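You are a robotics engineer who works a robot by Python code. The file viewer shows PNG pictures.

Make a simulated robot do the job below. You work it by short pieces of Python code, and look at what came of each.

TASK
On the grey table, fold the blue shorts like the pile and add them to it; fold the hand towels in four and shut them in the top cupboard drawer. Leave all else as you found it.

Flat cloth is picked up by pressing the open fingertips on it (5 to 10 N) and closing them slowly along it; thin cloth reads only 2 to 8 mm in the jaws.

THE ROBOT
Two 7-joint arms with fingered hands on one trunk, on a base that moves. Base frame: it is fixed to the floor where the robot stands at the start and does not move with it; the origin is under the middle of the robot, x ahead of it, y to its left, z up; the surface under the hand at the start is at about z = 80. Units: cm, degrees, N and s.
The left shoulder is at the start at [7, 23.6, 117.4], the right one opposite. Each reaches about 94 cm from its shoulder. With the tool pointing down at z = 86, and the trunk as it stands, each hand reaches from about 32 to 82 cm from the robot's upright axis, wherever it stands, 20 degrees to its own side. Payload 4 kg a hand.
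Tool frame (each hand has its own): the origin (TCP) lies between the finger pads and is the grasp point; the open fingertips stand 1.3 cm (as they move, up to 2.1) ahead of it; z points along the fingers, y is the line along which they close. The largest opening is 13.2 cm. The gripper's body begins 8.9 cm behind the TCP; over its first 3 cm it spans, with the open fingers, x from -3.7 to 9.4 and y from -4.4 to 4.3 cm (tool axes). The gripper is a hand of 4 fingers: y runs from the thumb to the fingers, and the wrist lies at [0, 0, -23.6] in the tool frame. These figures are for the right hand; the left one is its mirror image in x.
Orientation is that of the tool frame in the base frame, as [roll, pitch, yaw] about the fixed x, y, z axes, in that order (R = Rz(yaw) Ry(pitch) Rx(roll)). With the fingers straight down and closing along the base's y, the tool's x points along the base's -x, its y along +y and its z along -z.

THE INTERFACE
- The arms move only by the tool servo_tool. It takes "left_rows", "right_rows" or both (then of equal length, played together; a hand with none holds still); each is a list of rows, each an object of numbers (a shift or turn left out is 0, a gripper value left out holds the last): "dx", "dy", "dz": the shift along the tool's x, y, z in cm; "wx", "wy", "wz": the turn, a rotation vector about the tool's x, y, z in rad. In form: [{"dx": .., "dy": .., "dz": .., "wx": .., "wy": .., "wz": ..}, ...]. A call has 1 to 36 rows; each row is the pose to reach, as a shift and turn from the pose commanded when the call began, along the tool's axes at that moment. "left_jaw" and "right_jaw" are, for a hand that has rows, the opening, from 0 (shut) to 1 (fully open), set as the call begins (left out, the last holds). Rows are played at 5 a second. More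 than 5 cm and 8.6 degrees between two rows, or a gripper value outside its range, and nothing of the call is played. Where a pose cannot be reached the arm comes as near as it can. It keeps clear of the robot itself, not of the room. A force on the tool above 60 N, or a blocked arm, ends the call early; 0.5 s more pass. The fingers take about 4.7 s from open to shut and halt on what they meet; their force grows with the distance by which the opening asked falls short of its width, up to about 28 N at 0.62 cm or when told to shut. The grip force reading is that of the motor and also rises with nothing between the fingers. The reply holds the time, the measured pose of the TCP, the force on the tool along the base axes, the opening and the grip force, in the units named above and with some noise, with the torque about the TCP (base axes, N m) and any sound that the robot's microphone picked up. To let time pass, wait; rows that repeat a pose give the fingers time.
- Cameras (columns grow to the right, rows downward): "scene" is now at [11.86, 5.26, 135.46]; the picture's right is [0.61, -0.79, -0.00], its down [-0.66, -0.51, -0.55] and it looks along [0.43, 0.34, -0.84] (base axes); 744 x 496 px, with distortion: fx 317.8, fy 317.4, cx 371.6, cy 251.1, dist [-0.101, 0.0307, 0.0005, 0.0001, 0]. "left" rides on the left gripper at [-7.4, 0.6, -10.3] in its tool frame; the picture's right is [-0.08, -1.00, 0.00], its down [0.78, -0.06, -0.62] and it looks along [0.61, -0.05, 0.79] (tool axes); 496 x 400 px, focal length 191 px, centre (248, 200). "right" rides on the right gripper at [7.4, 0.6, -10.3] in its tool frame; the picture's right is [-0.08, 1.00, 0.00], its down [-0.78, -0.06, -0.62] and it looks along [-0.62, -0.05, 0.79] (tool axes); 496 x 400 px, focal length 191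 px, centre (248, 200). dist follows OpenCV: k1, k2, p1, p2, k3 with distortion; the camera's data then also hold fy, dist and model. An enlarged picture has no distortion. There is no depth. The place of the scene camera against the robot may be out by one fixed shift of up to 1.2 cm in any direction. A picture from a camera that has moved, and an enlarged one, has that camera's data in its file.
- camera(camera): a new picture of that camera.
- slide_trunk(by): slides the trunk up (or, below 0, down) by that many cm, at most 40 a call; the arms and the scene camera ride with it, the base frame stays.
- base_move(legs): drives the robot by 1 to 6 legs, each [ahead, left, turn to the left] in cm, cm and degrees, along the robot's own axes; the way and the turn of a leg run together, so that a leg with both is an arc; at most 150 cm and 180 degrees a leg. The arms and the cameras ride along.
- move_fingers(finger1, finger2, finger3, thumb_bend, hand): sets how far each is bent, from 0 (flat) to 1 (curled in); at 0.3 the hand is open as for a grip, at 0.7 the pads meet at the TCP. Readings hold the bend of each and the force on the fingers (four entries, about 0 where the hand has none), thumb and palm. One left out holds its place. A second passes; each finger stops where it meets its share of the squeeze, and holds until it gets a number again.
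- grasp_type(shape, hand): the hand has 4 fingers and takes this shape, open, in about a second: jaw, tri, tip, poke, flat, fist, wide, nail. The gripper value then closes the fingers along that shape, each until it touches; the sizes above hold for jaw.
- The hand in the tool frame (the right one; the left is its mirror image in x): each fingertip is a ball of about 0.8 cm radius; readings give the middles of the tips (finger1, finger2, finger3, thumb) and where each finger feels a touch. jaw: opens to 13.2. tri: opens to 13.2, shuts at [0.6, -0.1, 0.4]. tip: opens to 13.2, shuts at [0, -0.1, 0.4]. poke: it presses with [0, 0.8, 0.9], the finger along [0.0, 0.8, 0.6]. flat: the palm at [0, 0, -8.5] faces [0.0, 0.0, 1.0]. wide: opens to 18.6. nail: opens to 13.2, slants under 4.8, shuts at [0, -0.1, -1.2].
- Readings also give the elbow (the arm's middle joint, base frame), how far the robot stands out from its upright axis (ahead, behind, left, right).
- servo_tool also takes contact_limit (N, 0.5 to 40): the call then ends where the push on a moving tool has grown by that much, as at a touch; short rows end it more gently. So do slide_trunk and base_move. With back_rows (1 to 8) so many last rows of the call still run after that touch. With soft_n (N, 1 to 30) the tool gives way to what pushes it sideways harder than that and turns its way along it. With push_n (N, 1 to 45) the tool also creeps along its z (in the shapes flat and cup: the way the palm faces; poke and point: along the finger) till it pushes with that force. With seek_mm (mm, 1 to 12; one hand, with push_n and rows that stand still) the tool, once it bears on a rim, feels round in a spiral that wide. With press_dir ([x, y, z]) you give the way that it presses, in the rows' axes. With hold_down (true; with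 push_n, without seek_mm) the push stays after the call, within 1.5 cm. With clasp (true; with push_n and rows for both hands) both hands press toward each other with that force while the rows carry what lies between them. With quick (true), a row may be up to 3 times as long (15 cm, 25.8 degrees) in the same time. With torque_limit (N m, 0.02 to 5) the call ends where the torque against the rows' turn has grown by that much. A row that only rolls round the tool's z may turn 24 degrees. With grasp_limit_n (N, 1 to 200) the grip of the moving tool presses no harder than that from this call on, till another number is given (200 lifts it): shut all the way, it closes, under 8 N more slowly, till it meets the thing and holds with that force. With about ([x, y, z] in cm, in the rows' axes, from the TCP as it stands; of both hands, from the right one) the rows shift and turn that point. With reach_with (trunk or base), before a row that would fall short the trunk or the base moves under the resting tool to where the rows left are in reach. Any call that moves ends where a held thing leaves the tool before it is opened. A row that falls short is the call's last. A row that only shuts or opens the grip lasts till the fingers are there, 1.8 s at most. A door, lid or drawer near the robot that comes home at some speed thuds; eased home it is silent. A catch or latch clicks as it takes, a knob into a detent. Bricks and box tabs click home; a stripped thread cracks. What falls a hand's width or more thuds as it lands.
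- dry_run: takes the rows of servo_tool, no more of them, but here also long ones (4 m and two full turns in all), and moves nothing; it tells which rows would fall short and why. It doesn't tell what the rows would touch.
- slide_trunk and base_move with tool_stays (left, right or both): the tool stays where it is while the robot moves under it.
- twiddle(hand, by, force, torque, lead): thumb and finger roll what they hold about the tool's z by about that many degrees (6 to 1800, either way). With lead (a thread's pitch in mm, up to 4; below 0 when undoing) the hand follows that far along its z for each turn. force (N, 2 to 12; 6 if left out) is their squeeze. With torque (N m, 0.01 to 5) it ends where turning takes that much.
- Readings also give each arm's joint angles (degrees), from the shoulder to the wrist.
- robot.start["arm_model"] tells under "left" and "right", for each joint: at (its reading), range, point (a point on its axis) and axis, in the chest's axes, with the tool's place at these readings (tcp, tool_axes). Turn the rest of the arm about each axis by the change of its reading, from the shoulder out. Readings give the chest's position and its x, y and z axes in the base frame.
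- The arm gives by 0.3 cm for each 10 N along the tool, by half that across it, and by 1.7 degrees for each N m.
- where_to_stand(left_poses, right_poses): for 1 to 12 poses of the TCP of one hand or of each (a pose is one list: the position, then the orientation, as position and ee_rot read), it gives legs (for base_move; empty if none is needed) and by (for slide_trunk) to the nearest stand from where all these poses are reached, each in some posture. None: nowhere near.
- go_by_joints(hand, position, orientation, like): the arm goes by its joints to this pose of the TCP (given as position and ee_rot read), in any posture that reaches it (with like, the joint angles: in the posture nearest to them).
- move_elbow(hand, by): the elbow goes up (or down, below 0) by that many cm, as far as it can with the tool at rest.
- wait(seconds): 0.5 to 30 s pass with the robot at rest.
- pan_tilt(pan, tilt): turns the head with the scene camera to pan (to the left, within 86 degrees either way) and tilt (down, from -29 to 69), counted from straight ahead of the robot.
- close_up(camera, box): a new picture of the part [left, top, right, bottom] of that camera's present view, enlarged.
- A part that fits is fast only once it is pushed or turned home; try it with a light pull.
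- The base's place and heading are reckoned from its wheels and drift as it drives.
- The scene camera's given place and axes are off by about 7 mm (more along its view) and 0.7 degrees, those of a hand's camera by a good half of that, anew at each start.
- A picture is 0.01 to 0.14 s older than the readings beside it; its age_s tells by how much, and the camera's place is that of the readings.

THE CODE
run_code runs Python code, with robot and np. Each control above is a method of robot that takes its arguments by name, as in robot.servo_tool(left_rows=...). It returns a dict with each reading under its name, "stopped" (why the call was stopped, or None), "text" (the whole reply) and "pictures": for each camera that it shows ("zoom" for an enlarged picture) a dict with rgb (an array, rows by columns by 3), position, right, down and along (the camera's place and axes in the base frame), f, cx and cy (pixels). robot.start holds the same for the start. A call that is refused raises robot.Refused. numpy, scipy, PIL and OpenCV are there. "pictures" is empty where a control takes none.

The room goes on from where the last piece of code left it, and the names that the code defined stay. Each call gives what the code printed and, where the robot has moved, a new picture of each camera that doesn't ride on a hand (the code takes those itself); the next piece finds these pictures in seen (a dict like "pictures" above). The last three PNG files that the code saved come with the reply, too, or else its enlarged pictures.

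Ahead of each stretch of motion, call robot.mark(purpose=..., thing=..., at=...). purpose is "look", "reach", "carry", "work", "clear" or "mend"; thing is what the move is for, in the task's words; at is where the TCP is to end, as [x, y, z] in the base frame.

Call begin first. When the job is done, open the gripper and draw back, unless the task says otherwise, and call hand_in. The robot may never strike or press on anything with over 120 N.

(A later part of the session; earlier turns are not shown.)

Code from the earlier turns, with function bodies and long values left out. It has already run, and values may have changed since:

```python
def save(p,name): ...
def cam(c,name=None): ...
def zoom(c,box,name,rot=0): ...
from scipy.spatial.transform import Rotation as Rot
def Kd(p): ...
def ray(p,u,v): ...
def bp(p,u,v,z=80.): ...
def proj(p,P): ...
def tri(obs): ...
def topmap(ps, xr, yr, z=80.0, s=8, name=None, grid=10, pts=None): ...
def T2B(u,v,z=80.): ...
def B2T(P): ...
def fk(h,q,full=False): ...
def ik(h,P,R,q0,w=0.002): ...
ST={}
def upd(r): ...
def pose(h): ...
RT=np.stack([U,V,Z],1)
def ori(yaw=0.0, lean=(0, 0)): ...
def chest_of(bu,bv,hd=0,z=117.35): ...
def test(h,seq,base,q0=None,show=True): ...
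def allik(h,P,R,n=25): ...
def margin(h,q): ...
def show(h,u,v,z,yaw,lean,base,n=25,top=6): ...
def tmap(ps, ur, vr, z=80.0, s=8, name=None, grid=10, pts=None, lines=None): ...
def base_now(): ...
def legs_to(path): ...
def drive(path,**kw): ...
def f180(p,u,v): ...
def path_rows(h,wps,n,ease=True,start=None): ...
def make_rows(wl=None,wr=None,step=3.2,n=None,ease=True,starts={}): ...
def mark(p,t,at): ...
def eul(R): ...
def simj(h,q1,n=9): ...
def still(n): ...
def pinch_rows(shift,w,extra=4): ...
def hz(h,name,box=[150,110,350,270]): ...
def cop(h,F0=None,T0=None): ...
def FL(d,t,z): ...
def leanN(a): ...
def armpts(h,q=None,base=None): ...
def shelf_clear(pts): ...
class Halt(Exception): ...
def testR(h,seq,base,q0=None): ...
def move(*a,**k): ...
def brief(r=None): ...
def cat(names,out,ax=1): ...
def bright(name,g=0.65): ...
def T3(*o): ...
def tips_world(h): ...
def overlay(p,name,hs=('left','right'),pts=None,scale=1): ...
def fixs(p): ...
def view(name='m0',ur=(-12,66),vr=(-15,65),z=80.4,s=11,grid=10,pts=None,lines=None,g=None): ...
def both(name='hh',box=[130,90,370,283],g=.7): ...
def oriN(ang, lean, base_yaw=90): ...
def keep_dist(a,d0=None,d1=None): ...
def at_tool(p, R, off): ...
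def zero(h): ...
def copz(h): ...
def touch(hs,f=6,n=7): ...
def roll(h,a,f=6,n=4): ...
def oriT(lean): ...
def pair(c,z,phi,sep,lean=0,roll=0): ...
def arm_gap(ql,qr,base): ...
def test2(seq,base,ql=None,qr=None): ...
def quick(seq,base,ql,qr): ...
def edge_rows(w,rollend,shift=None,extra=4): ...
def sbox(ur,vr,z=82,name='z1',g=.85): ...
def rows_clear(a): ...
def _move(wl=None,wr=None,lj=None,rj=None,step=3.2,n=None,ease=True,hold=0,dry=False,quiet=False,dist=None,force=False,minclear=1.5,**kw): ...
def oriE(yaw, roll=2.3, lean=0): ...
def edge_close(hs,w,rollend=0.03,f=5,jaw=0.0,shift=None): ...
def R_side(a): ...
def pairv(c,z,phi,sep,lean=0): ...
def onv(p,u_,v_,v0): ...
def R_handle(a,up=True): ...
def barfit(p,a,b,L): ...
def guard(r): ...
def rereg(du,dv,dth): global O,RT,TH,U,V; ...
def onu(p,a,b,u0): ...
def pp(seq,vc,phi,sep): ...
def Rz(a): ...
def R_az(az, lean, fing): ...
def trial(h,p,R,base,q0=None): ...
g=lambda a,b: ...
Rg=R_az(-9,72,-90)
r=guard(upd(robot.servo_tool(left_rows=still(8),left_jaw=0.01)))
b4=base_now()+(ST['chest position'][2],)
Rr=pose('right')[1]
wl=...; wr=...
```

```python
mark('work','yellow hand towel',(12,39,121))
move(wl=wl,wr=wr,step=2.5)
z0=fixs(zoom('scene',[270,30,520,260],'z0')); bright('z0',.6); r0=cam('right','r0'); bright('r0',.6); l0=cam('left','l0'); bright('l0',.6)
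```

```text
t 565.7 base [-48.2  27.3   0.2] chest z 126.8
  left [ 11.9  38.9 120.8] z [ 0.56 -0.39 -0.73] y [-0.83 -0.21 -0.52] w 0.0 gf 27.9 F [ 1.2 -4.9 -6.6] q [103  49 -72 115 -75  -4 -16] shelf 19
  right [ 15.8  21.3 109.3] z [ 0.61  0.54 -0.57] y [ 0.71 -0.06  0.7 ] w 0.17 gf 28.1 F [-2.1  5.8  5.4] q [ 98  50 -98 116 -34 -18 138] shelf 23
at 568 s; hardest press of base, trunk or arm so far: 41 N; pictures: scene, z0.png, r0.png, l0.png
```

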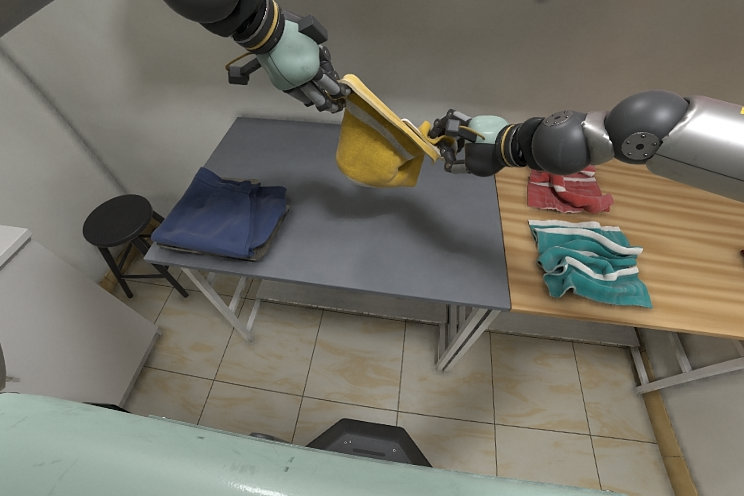

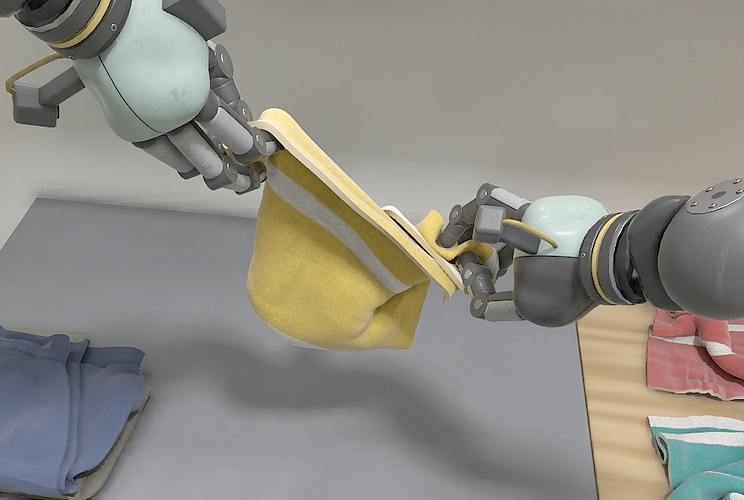

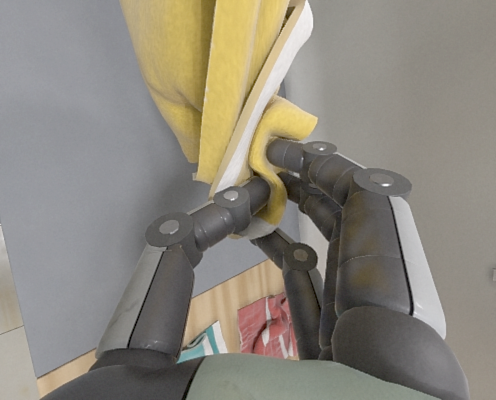

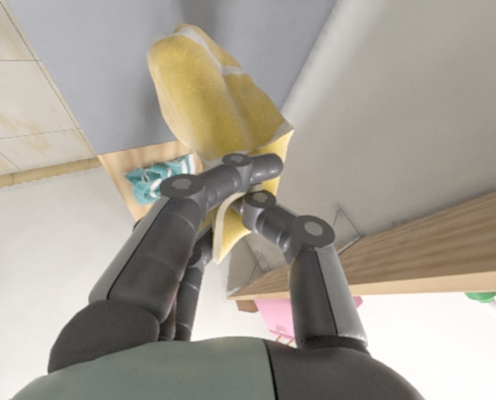

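```python
mark('clear','yellow hand towel',(8,12,108))
Pr,Rr=pose('right'); tr=B2T(Pr)
move(wr=[((tr[0]-0.3,tr[1]+1.2,tr[2]+0.3),Rr)],rj=0.36,n=6,quiet=True)
zt=(RT.T@Rr)[:,2]
move(wr=[(tuple(tr-8*zt),Rr)],step=2.5)
z0=fixs(zoom('scene',[250,40,500,290],'z0')); bright('z0',.6); r0=cam('right','r0'); bright('r0',.6); l0=cam('left','l0'); bright('l0',.6)
```

```text
t 572.0 base [-48.2  27.3   0.2] chest z 126.9
  left [ 11.9  39.  121. ] z [ 0.56 -0.4  -0.73] y [-0.83 -0.21 -0.52] w 0.0 gf 27.8 F [-0.3  1.4 -0.9] q [102  49 -72 115 -75  -4 -16] shelf 19
  right [ 10.9  17.  113.9] z [ 0.62  0.54 -0.57] y [ 0.71 -0.06  0.7 ] w 4.75 gf 0.1 F [-0.5 -0.2  0.1] q [103  61 -94 126 -42 -14 143] shelf 24
at 574 s; hardest press of base, trunk or arm so far: 41 N; pictures: scene, z0.png, r0.png, l0.png
```

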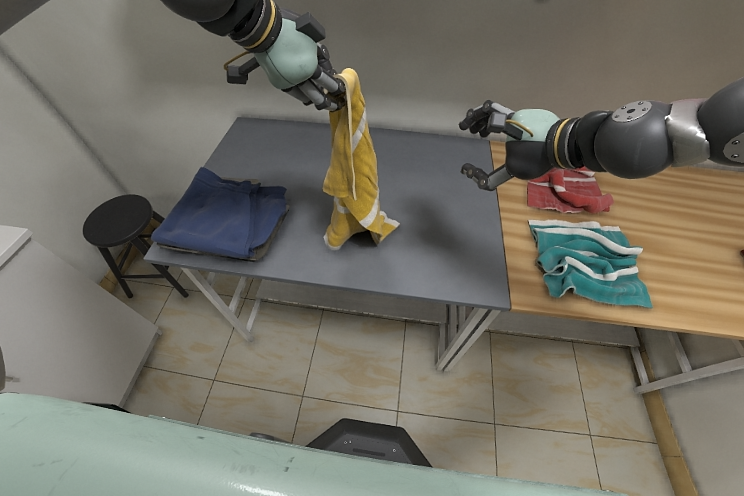

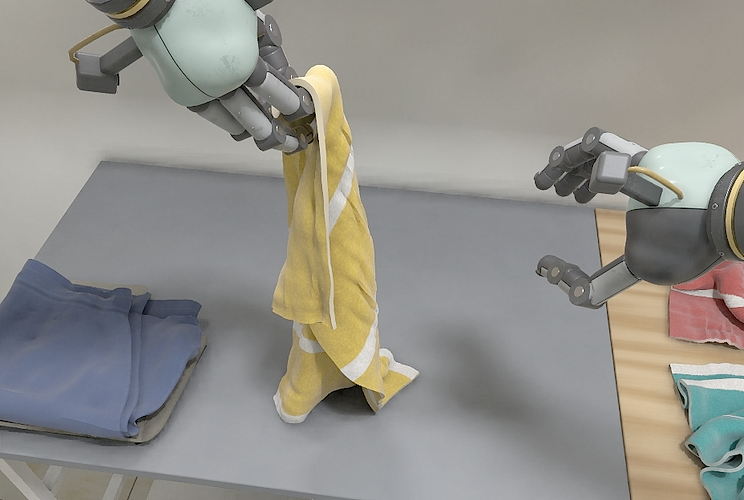

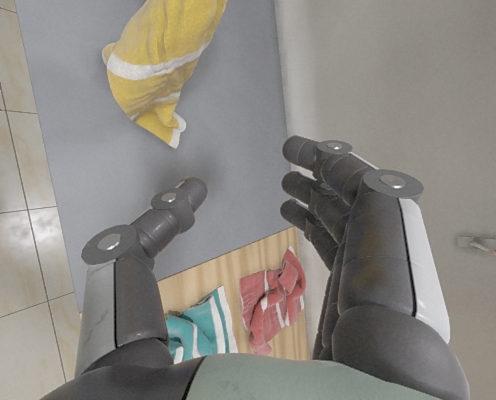

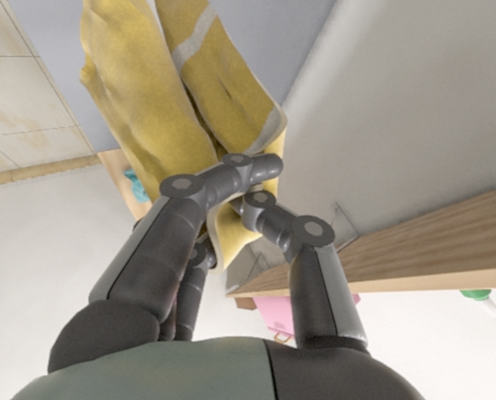

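```python
for u0 in(2,5,8,11): 
    b=onu(z0,335,327,u0); print(b,np.linalg.norm(b-[11.9,39,121]).round(1),onu(z0,273,310,u0))
wr=[((6,18,106),R_az(80,62,170)),((4.5,23,103),R_az(92,68,90))]
testR('right',wr,b4); move(wr=wr,dry=True)
```

```text
[  2.   34.5 107.1] 17.6 [  2.   39.9 108.4]
[  5.   35.1 104. ] 18.8 [  5.   40.9 105.4]
[  8.   35.7 100.8] 20.8 [  8.   41.9 102.3]
[11.  36.3 97.7] 23.5 [11.  43.  99.3]
  right [  6  18 106] [  92.   14. -144.   30.  -81.  104.  169.] err 12.4 42.8 elbow [ -7.  -3. 125.] shelf 13
  right [  4.5  23.  103. ] [  67.   30. -126.   50.  -81.  112.  169.] err 20.8 69.7 elbow [-13. -11. 113.] shelf 40
dry 36 shelf 4.2 ['right hand would fall short: row 7, 8, 9, 10, 11, 12, 13, 14, 15, 16, 17, 18, 19, 20, 21, 22, 23, 24, 25, 26, 27, 28, 29, 30, 31 (row 7: joint 5, 7 at its end (1 is at the shoulder); short by 0.5 cm and 7.0 degrees; another posture of the arm reaches the last pose; with reach_with the robot looks for a place from which the rows are in reach)']
at 574 s; hardest press of base, trunk or arm so far: 41 N; pictures: scene
```

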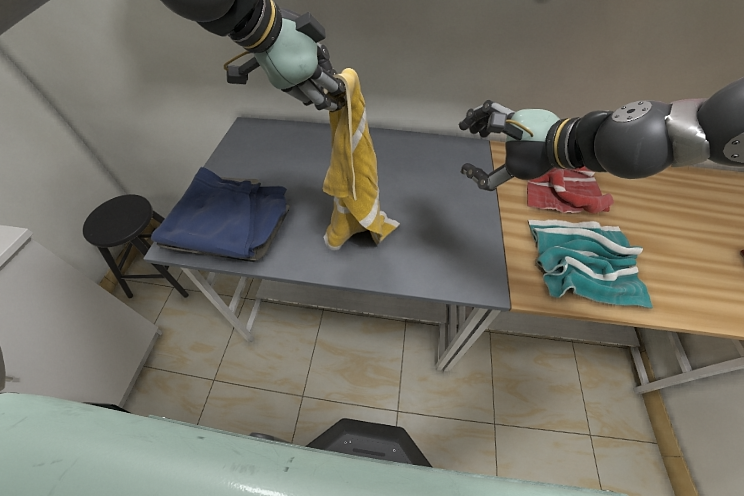

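```python
Rt=R_az(90,68,90)
for s in(1,-1):
    Rm=R_az(70,62,90)@Rz(s*78)
    print(s,np.degrees(Rot.from_matrix(Rm.T@pose('right')[1]).magnitude()).round())
    wr=[((8,18,108),Rm),((7,24,103),Rt)]
    testR('right',wr,b4); move(wr=wr,dry=True)
```

```text
1 63.0
  right [  8  18 108] [  94.   65. -103.  115.  -21.   16.   67.] err 0.0 0.0 elbow [-23. -26. 127.] shelf 28
  right [  7  24 103] [  96.   49. -120.  100.   -2.   36.  -18.] err 0.0 0.0 elbow [-16. -21. 128.] shelf 28
dry 29 shelf 23.7 ['every row is in reach']
-1 147.0
  right [  8  18 108] [  76.   11. -123.    5.  -81.  112.  169.] err 14.0 32.5 elbow [ -8.  -0. 117.] shelf 20
  right [  7  24 103] [  58.   24. -114.   37.  -81.  112.  169.] err 20.2 72.6 elbow [-13.  -8. 109.] shelf 43
dry 36 shelf 19.8 ['right hand would fall short: row 9, 10, 11, 12, 13, 14, 15, 16, 17, 18, 19, 20, 21, 22, 23, 24, 25, 26, 27, 28, 29, 30 (row 9: joint 5, 7 at its end (1 is at the shoulder); short by 0.4 cm and 8.0 degrees; another posture of the arm reaches the last pose; with reach_with the robot looks for a place from which the rows are in reach)']
at 574 s; hardest press of base, trunk or arm so far: 41 N; pictures: scene
```

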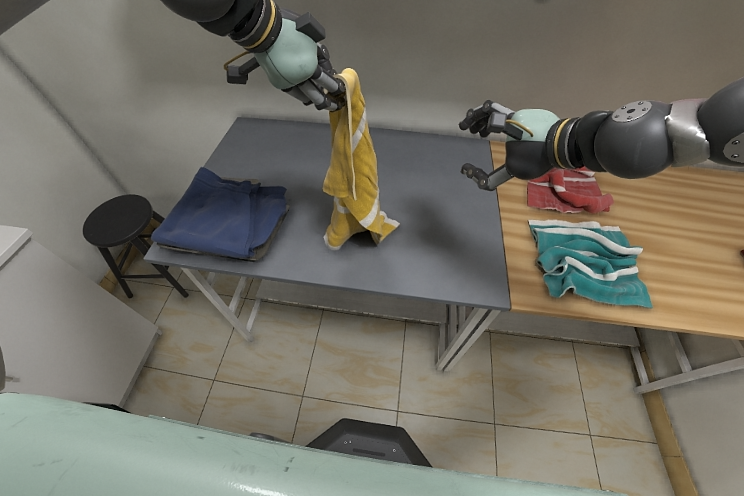

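```python
mark('reach','yellow hand towel',(8,38,103))
wr=[((8,18,108),R_az(70,62,90)@Rz(78)),((7,25,103.5),Rt)]
move(wr=wr,rj=0.3)
zr=zoom('right',[110,80,390,330],'z1',180); bright('z1',.6)
z0=fixs(zoom('scene',[290,110,440,260],'z0')); bright('z0',.6)
```

```text
t 579.6 base [-48.2  27.3   0.2] chest z 126.8
  left [ 11.9  39.  121. ] z [ 0.56 -0.4  -0.73] y [-0.83 -0.21 -0.52] w 0.0 gf 27.9 F [-0.3  1.  -1.3] q [103  49 -72 115 -75  -4 -16] shelf 19
  right [  7.   25.  103.4] z [-0.01  0.93 -0.37] y [-1. -0.  0.] w 3.99 gf 0.1 F [-0.6 -0.5 -0.1] q [  94   49 -116  101   -5   35  -19] shelf 27
at 580 s; hardest press of base, trunk or arm so far: 41 N; pictures: scene, z1.png, z0.png
```

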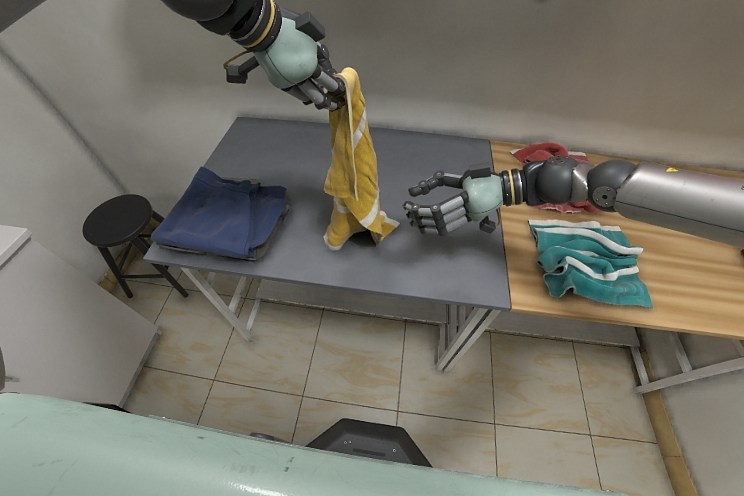

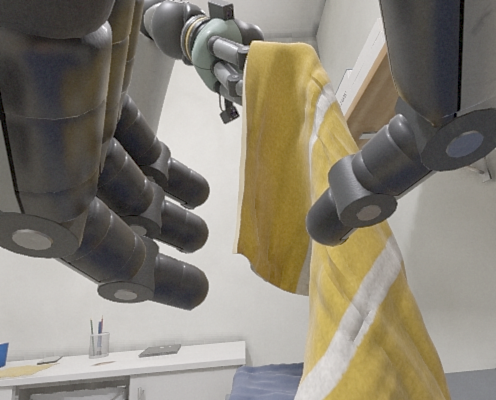

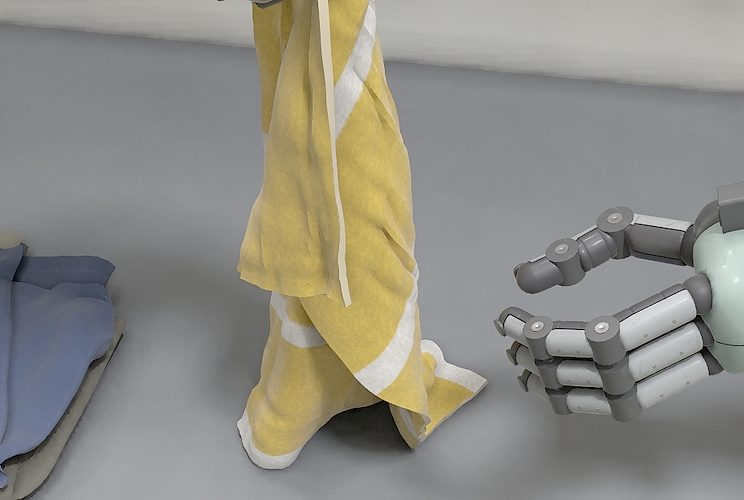

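```python
print('B',T3((z0,348,305),(zr,*g(234,252))),'bottom edge end',T3((z0,239,272),(zr,*g(308,296))))
print('short edge up',T3((z0,335,190),(zr,*g(241,175))))
for zz in (100.5,101,101.5,102): print(zz,[B2T(bp(z0,*a,zz)).round(1) for a in[(325,293),(290,295),(260,287),(239,272)]])
print('stripe on body',T3((z0,365,385),(zr,*g(305,392))),T3((z0,412,300),(zr,*g(392,255))),T3((z0,338,130),(zr,*g(312,150))))
```

```text
B (array([  5.8,  35. , 103.4]), array([0.3, 0.3])) bottom edge end (array([12.1, 42.9, 99.5]), array([0.8, 0.8]))
short edge up (array([  7. ,  35.7, 110. ]), array([0., 0.]))
100.5 [array([  9. ,  37. , 100.5]), array([  8.5,  39. , 100.5]), array([  8.9,  40.9, 100.5]), array([  9.9,  42.4, 100.5])]
101 [array([  8.5,  36.9, 101. ]), array([  8. ,  38.9, 101. ]), array([  8.4,  40.8, 101. ]), array([  9.4,  42.3, 101. ])]
101.5 [array([  8. ,  36.8, 101.5]), array([  7.5,  38.8, 101.5]), array([  7.9,  40.6, 101.5]), array([  9. ,  42.1, 101.5])]
102 [array([  7.5,  36.7, 102. ]), array([  7.1,  38.6, 102. ]), array([  7.4,  40.5, 102. ]), array([  8.5,  41.9, 102. ])]
stripe on body (array([ 9.2, 34.6, 93.7]), array([1.1, 1.1])) (array([ 13. ,  30.8, 100.3]), array([2.9, 2.9])) (array([ 12.3,  35.8, 110.8]), array([1.1, 1.1]))
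at 580 s; hardest press of base, trunk or arm so far: 41 N; pictures: none, as the robot has not moved
```

```python
Rg=R_az(74,74,90)
move(wr=[((5.6,31.5,106.2),R_az(78,73,90)),((7.2,37.5,105.6),Rg)],step=2.2,rj=0.25)
zr=zoom('right',[110,80,390,330],'z1',180); bright('z1',.6)
z0=fixs(zoom('scene',[290,110,440,260],'z0')); bright('z0',.6)
```

```text
t 582.2 base [-48.2  27.3   0.2] chest z 126.8
  left [ 11.9  39.  121. ] z [ 0.56 -0.4  -0.73] y [-0.83 -0.21 -0.52] w 0.0 gf 27.9 F [-0.4  0.9 -1.2] q [103  49 -72 115 -75  -4 -16] shelf 19
  right [  7.1  37.5 105.6] z [ 0.26  0.92 -0.28] y [-0.96  0.27 -0.  ] w 3.14 gf 0.0 F [-0.7 -0.3 -0.3] q [  87   39 -109  110    2    1  -11] shelf 31
at 582 s; hardest press of base, trunk or arm so far: 41 N; pictures: scene, z1.png, z0.png
```

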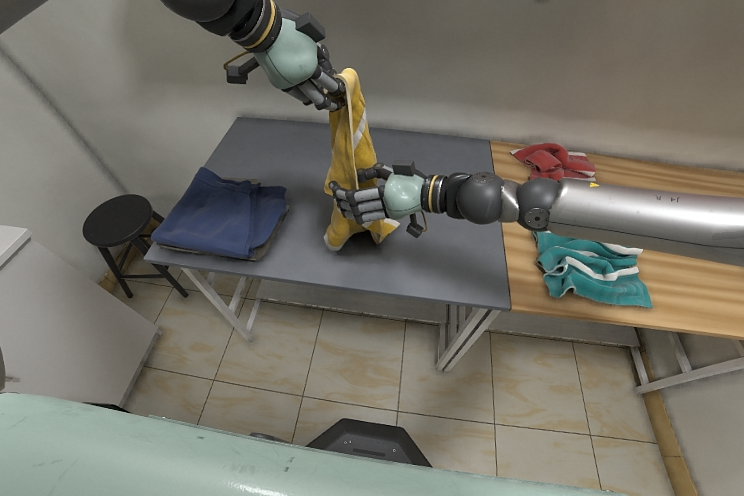

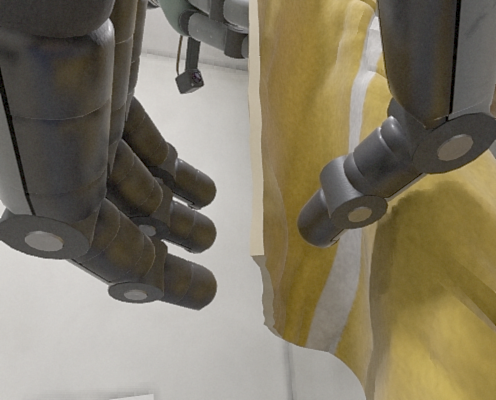

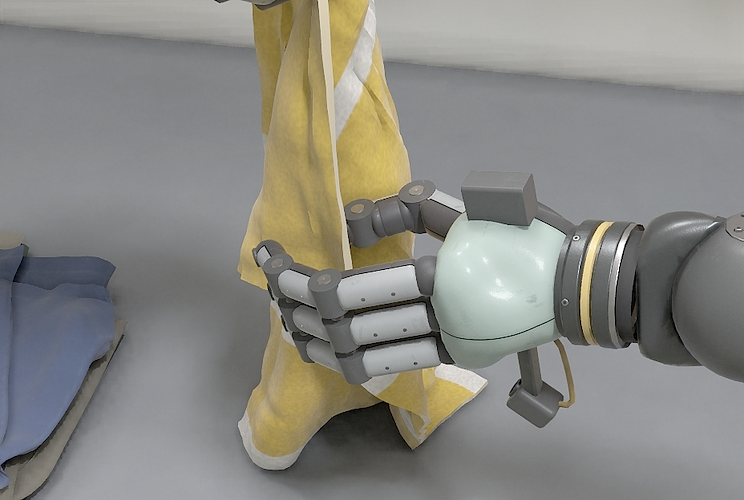

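```python
r=guard(upd(robot.servo_tool(right_rows=still(7),right_jaw=0.01))); brief(r); print(ST['right_fingertips'])
mark('work','yellow hand towel',(10,27,129))
a,b=pair((10,27.5),129,90,20.5,lean=60)
wl=[((11,39.5,124),ori(93,(46,-12))),a]; wr=[((7,24,111),ori(88,(25,45))),b]
ql=testR('left',wl,b4); qr=testR('right',wr,b4); move(wl=wl,wr=wr,dry=True)
zr=zoom('right',[110,80,390,330],'z1',180); bright('z1',.6)
```

```text
t 585.2 base [-48.2  27.3   0.2] chest z 126.8
  left [ 11.9  39.  120.9] z [ 0.56 -0.4  -0.73] y [-0.83 -0.21 -0.52] w 0.0 gf 28.3 F [-0.6  1.  -2.7] q [103  49 -72 115 -75  -4 -16] shelf 19
  right [  7.1  37.5 105.6] z [ 0.26  0.92 -0.28] y [-0.96  0.27 -0.  ] w 0.0 gf 28.0 F [-0.3 -0.4  1.4] q [  87   39 -109  110    2    1  -11] shelf 31
[[2.31, -1.07, -0.15], [0.0, 1.4, 0.78], [-2.3, -0.72, 0.11], [0.04, -0.24, 0.08]]
  left [ 11.   39.5 124. ] [116.  43. -82. 121. -81. -13.  -9.] err 0.0 0.0 elbow [-17.  72. 139.] shelf 18
  left [ 10.   37.8 129. ] [ 138.   30. -102.  125.  -81.  -19.    5.] err 0.0 0.0 elbow [-20.  65. 150.] shelf 17
  right [  7  24 111] [ 112.   52. -111.  122.  -29.   -0.  -14.] err 0.0 0.0 elbow [-19. -22. 135.] shelf 28
  right [ 10.   17.2 129. ] [ 148.   26. -113.  126.  -72.  -15.    8.] err 0.0 0.0 elbow [-23.  -9. 154.] shelf 17
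dry 18 shelf 17.3 ['every row is in reach']
at 585 s; hardest press of base, trunk or arm so far: 41 N; pictures: scene, z1.png
```

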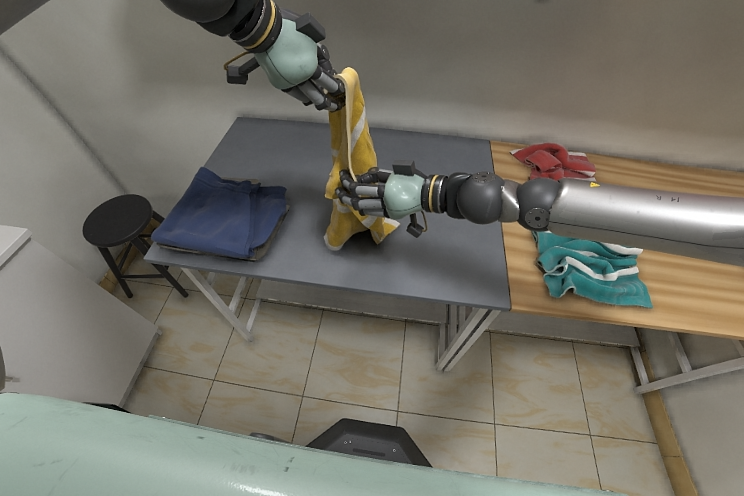

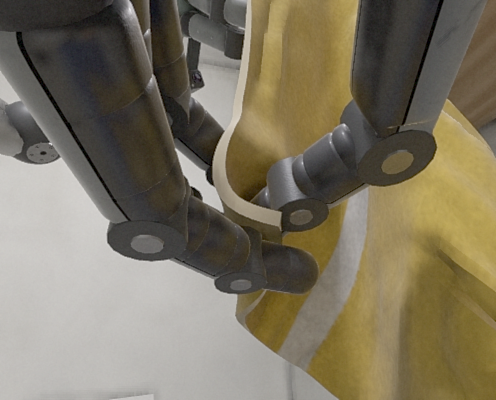

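```python
a,b=pair((10,27.5),129,90,20,lean=60)
wl=[((11,39.5,123.5),ori(93,(46,-12))),a]; wr=[((7.5,26.5,114),ori(88,(25,45))),b]
move(wl=wl,wr=wr,step=2.5)
z0=fixs(zoom('scene',[250,0,520,290],'z0')); bright('z0',.6); both('hh',[90,20,410,330])
```

```text
t 590.2 base [-48.2  27.3   0.2] chest z 126.8
  left [ 10.   37.5 129. ] z [ 0.87  0.   -0.5 ] y [-0.5   0.   -0.87] w 0.0 gf 28.1 F [-0.5 -1.1 -0.8] q [ 148   26 -113  127  -72  -15    8] shelf 18
  right [ 10.   17.5 128.9] z [ 0.87 -0.   -0.5 ] y [-0.5  -0.   -0.87] w 0.0 gf 27.7 F [-0.6  2.  -0.3] q [ 147   26 -111  127  -74  -16    9] shelf 18
at 593 s; hardest press of base, trunk or arm so far: 41 N; pictures: scene, z0.png, hh.png
```

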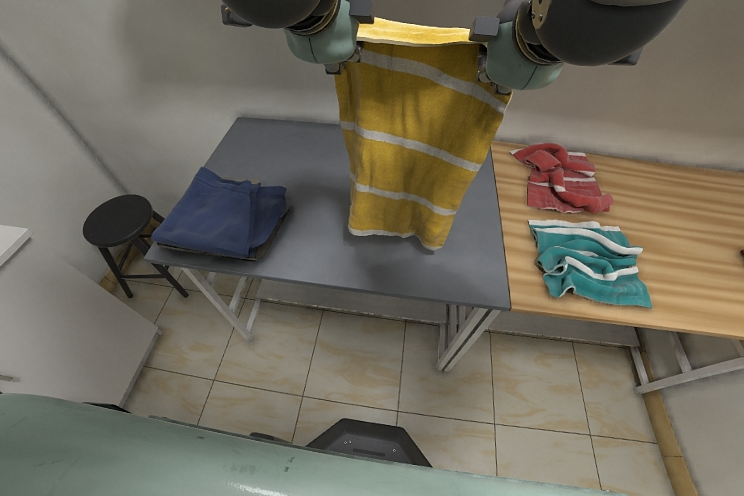

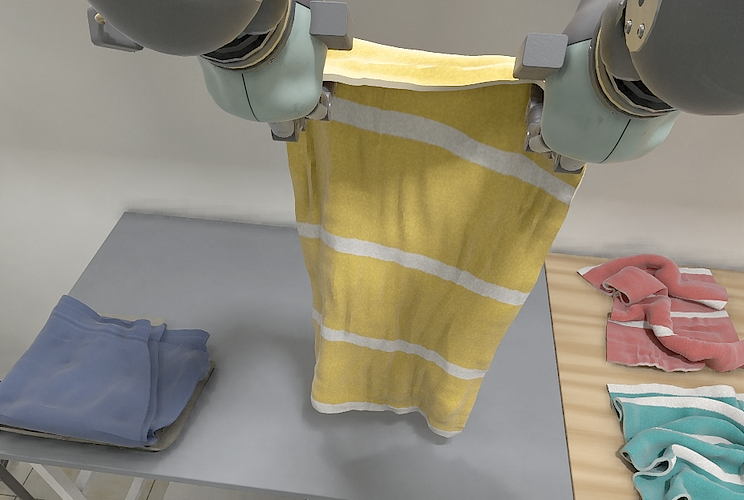

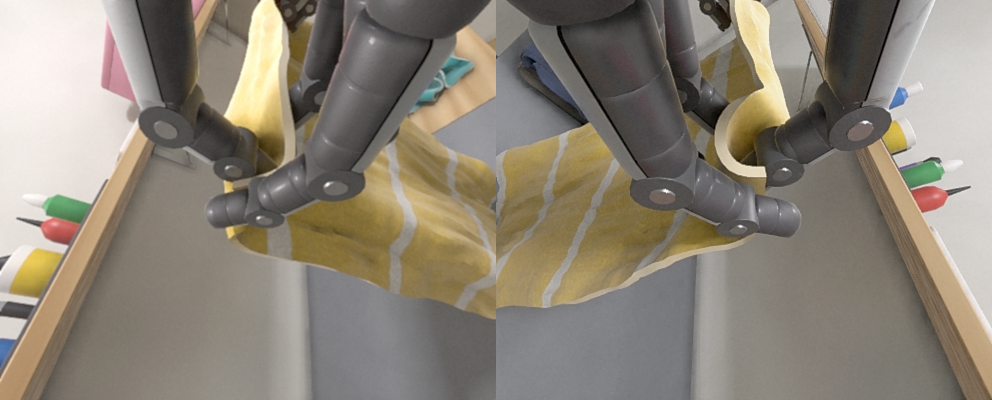

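```python
l0=cam('left','l0'); r0=cam('right','r0'); bright('l0',.6); bright('r0',.6)
for u0 in(10,12,14): print(u0,[onu(z0,*a,u0) for a in[(299,229),(525,298),(314,313),(484,374),(313,408),(458,435)]])
```

```text
10 [array([ 10. ,  38. , 115.6]), array([ 10. ,  14.6, 110. ]), array([ 10.,  37., 105.]), array([10. , 16.1, 98. ]), array([10. , 37.9, 87.2]), array([10. , 16.8, 84.7])]
12 [array([ 12. ,  38.5, 114.3]), array([ 12. ,  14. , 108.4]), array([ 12. ,  37.4, 103.2]), array([12. , 15.6, 95.8]), array([12. , 38.4, 84.6]), array([12. , 16.4, 82. ])]
14 [array([ 14. ,  38.9, 112.9]), array([ 14. ,  13.4, 106.8]), array([ 14. ,  37.9, 101.4]), array([14. , 15.1, 93.7]), array([14. , 38.9, 82. ]), array([14. , 15.9, 79.3])]
at 594 s; hardest press of base, trunk or arm so far: 41 N; pictures: l0.png, r0.png
```

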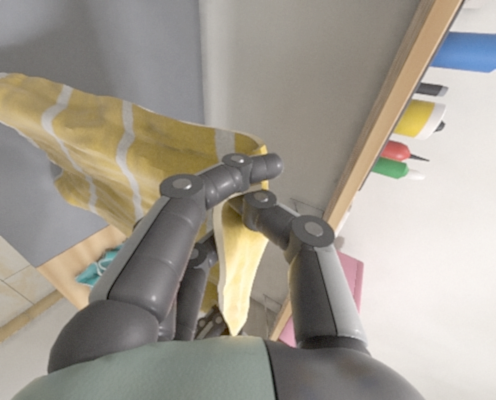

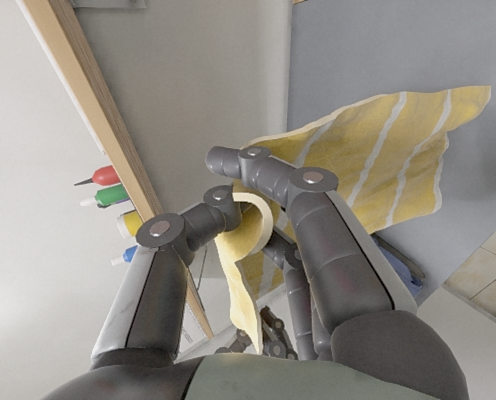

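```python
print('R',T3((z0,525,298),(r0,403,93)),T3((z0,484,374),(r0,449,90)),T3((z0,458,435),(r0,490,86)),T3((z0,571,194),(r0,335,120)))
print('L',T3((z0,299,229),(l0,127,102)),T3((z0,314,313),(l0,68,86)),T3((z0,313,408),(r0,438,211)),T3((z0,298,130),(l0,222,130)))
```

```text
R (array([ 12. ,  14.4, 108.7]), array([0.5, 0.5])) (array([12.7, 15.9, 95.6]), array([0.6, 0.6])) (array([12. , 17. , 82.7]), array([0.7, 0.7])) (array([  9.8,  14.2, 121.6]), array([0.2, 0.2]))
L (array([ 13.6,  39.3, 112.7]), array([0.6, 0.6])) (array([ 14. ,  38.8, 100.7]), array([1., 1.])) (array([ 7.6, 37.2, 90.1]), array([0.2, 0.2])) (array([ 15.8,  38.7, 122.3]), array([0.2, 0.2]))
at 594 s; hardest press of base, trunk or arm so far: 41 N; pictures: none, as the robot has not moved
```

```python
W=pp([(3.5,128.3,60),(6,124.3,56),(11,119.3,52),(20.5,110.3,45),(31.5,100.8,38)],(0,27.5),90,19.8)
move(**W,step=2.6)
view('m0',(-5,50),(2,58),z=80.4,s=14,grid=5,g=.75); both('hh',[90,20,410,330])
```

```text
t 598.2 base [-48.2  27.3   0.2] chest z 126.8
  left [ 31.6  37.3 100.9] z [ 0.62 -0.   -0.78] y [-0.78  0.   -0.62] w 0.0 gf 28.4 F [-0.6 -1.  -0.9] q [ 107   13 -123   71  -48   -9  -29] shelf 14
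  right [ 31.4  17.6 100.8] z [ 0.61 -0.   -0.79] y [-0.79  0.   -0.61] w 0.0 gf 28.1 F [-0.2  1.4  0.1] q [ 107   12 -124   71  -48   -8  -28] shelf 14
at 599 s; hardest press of base, trunk or arm so far: 41 N; pictures: scene, m0.png, hh.png
```

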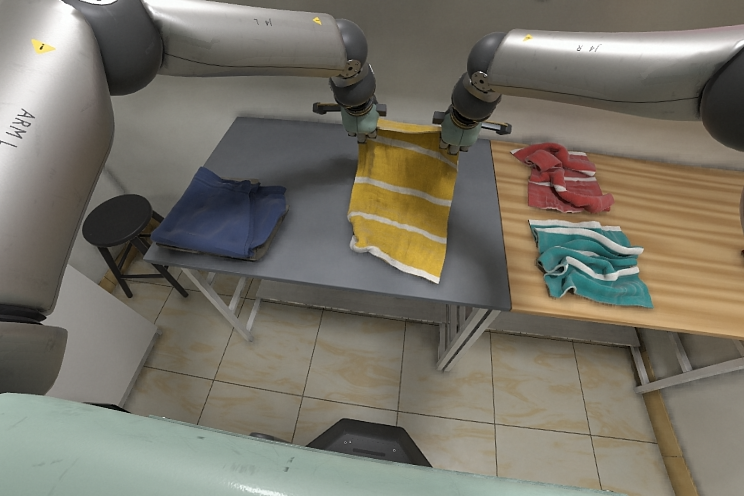

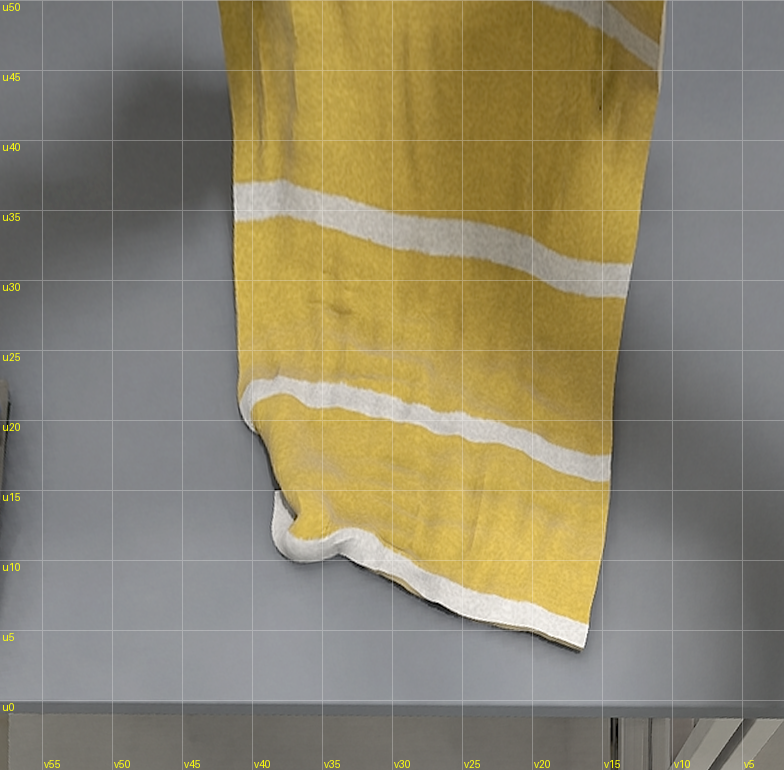

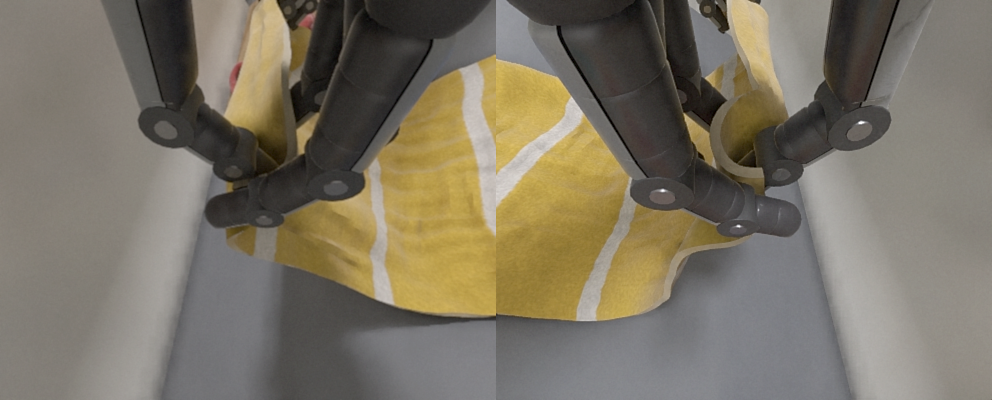

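```python
def pq(seq,vc,sep):
    # (u,z,lean,du_left,dz_left)
    L=[];Rr=[]
    for (u,z,lean,du,dz) in seq:
        s=np.sqrt(sep**2-du**2-dz**2); R=ori(90,(lean,0))
        L.append(((u+du,vc+s/2,z+dz),R)); Rr.append(((u,vc-s/2,z),R))
    return dict(wl=L,wr=Rr)
W1=pq([(19,116,46,0,-2),(6,129,52,0,-4.5),(-6.5,129,42,0,-4.5),(-6.5,119,30,0,-4.5)],27.5,19.8)
testR('left',W1['wl'],b4); testR('right',W1['wr'],b4); move(**W1,dry=True)
```

```text
left [ 19.   37.3 114. ] [ 125.   24. -117.  107.  -62.  -18.   -9.] err 0.0 0.0 elbow [-13.  62. 145.] shelf 18
  left [  6.   37.1 124.5] [ 144.   27. -108.  131.  -75.  -10.   12.] err 0.0 0.0 elbow [-21.  64. 153.] shelf 22
  left [ -6.5  37.1 124.5] [150.  28. -93. 141. -81.  15.  23.] err 0.7 1.1 elbow [-25.  64. 155.] shelf 34
  left [ -6.5  37.1 114.5] [133.  27. -96. 141. -81.   9.  24.] err 0.7 1.0 elbow [-17.  64. 149.] shelf 37
  right [ 19.   17.7 116. ] [ 127.   23. -117.  106.  -63.  -16.   -9.] err 0.0 0.0 elbow [-14.  -7. 146.] shelf 16
  right [  6.   17.9 129. ] [ 148.   27. -106.  126.  -77.   -3.    8.] err 0.0 0.0 elbow [-23.  -9. 154.] shelf 21
  right [ -6.5  17.9 129. ] [157.  29. -95. 137. -79.  21.  19.] err 0.0 0.0 elbow [-28. -11. 156.] shelf 34
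  right [ -6.5  17.9 119. ] [ 146.   28. -100.  140.  -74.   17.   22.] err 0.0 0.0 elbow [-23. -10. 153.] shelf 36
dry 21 shelf 13.9 ['every row is in reach']
at 599 s; hardest press of base, trunk or arm so far: 41 N; pictures: scene
```

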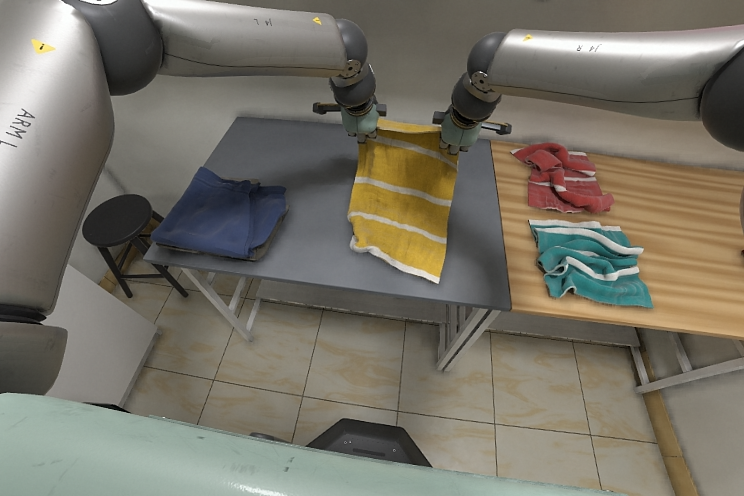

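```python
mark('mend','yellow hand towel',(-6.5,27.5,126))
W1=pq([(19,116,46,0,-2),(6,129.5,52,0,-4.5),(-6.5,129.5,42,0,-4.5)],27.5,19.8)
move(**W1,step=2.4,hold=3)
z0=fixs(zoom('scene',[230,60,540,380],'z0')); bright('z0',.6); r0=cam('right','r0'); l0=cam('left','l0')
```

```text
t 604.7 base [-48.2  27.3   0.2] chest z 126.8
  left [ -6.5  37.1 125. ] z [ 0.67  0.01 -0.74] y [-0.74  0.   -0.67] w 0.0 gf 27.9 F [-0.6  0.1 -0.7] q [ 159   28 -100  143  -73   16   25] shelf 35
  right [ -6.5  17.7 129.4] z [ 0.67  0.01 -0.74] y [-0.74  0.   -0.67] w 0.0 gf 27.9 F [-0.3  0.2 -0.5] q [162  30 -98 137 -75  22  19] shelf 34
at 608 s; hardest press of base, trunk or arm so far: 41 N; pictures: scene, z0.png, r0.png, l0.png
```

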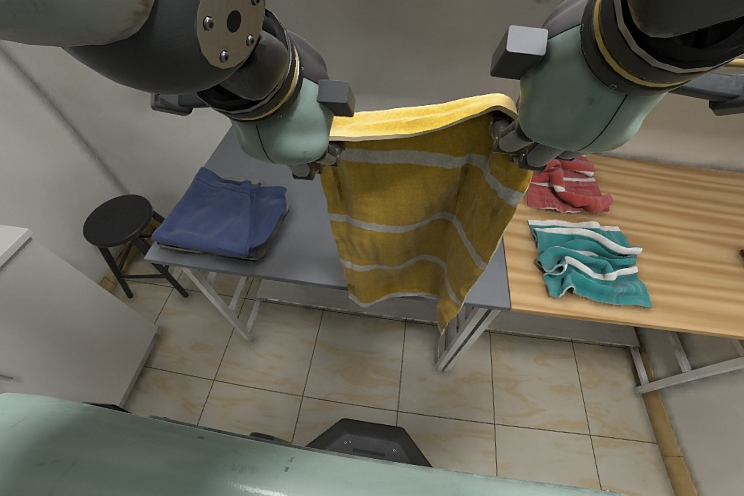

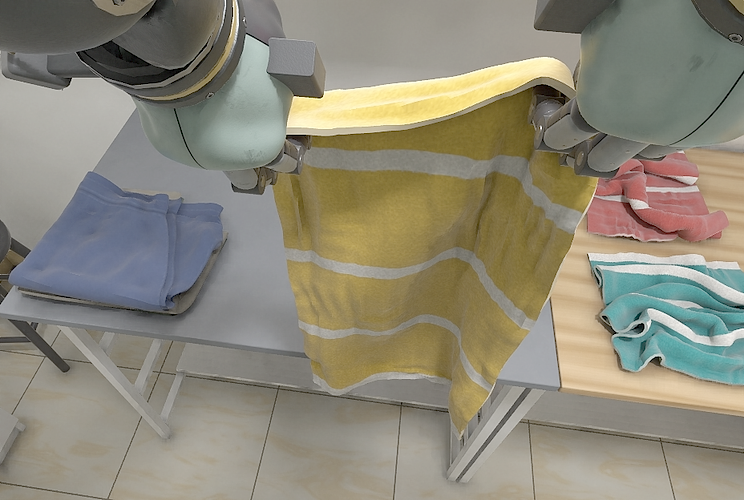

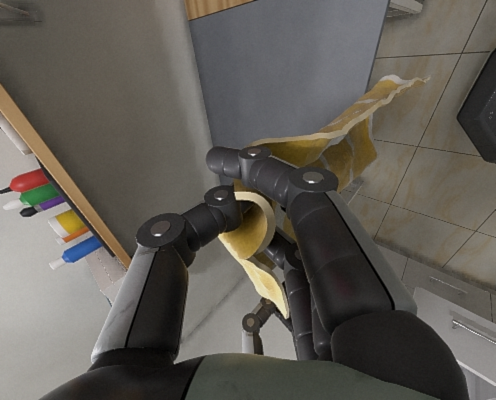

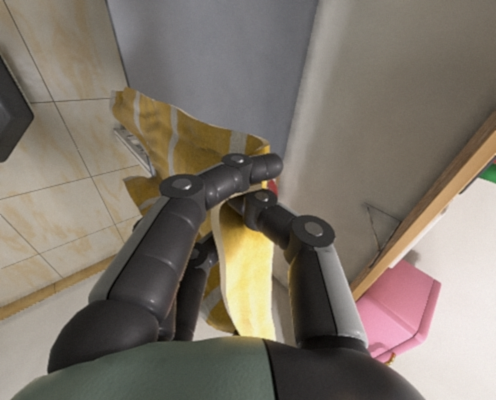

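```python
W1=pq([(-7.5,124,30,0,-3),(-7.5,117,22,0,-3)],27.5,20.6)
move(**W1,step=2.4)
z0=fixs(zoom('scene',[230,100,540,400],'z0')); bright('z0',.6); r0=cam('right','r0'); l0=cam('left','l0')
```

```text
t 612.5 base [-48.2  27.3   0.2] chest z 126.9
  left [ -7.6  37.7 114. ] z [ 0.37 -0.   -0.93] y [-0.93 -0.   -0.37] w 0.0 gf 28.4 F [-0.3 -1.9 -1. ] q [ 145   29 -108  141  -67   17   21] shelf 39
  right [ -7.6  17.4 117. ] z [ 0.38 -0.   -0.93] y [-0.93 -0.   -0.38] w 0.0 gf 28.6 F [-0.4  1.7 -0.5] q [ 148   29 -105  138  -69   22   20] shelf 38
at 615 s; hardest press of base, trunk or arm so far: 41 N; pictures: scene, z0.png, r0.png, l0.png
```

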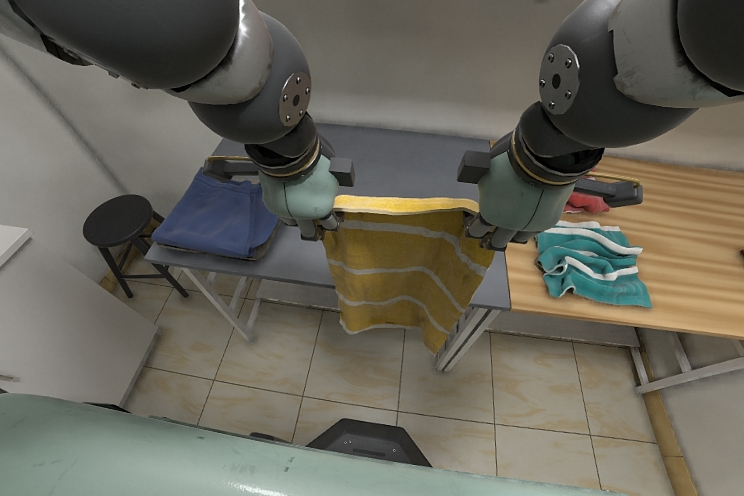

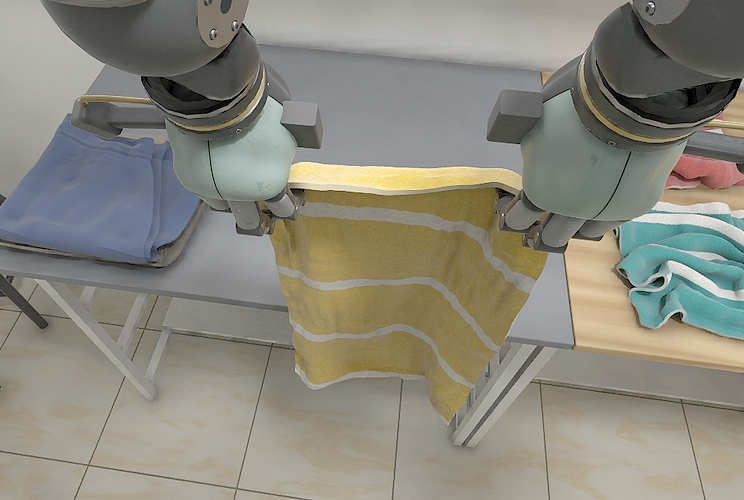

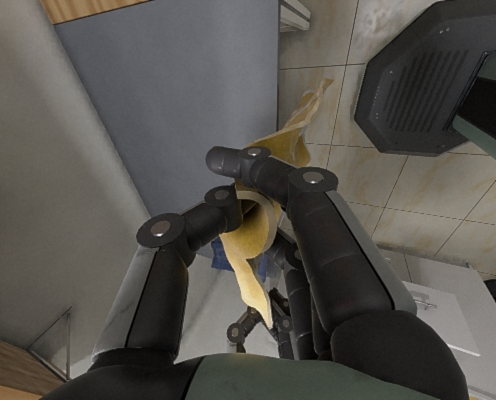

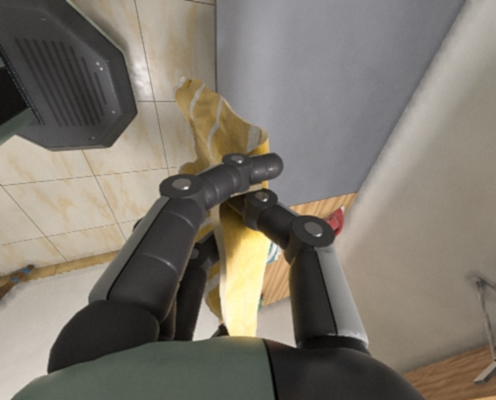

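```python
mark('work','yellow hand towel',(32,27.5,101))
W1=pq([(4,113.5,32,0,-3),(16,111,42,-0.5,-3),(26.5,111.5,46,-1,-3),(32,101.5,38,-0.5,-3)],27.5,20.4)
move(**W1,step=2.4)
view('m0',(-5,50),(2,58),z=80.4,s=14,grid=5,g=.75); both('hh',[90,20,410,330])
```

```text
t 620.3 base [-48.2  27.3   0.2] chest z 126.8
  left [31.5 37.4 98.5] z [ 0.62  0.   -0.78] y [-0.78  0.01 -0.62] w 0.0 gf 27.7 F [-0.4 -2.3 -0.1] q [ 104   13 -123   70  -46  -11  -30] shelf 15
  right [ 32.   17.5 101.4] z [ 0.61 -0.   -0.79] y [-0.79  0.   -0.61] w 0.0 gf 28.0 F [-0.5  2.6 -0.7] q [ 107   12 -123   69  -49   -8  -29] shelf 13
at 621 s; hardest press of base, trunk or arm so far: 41 N; pictures: scene, m0.png, hh.png
```

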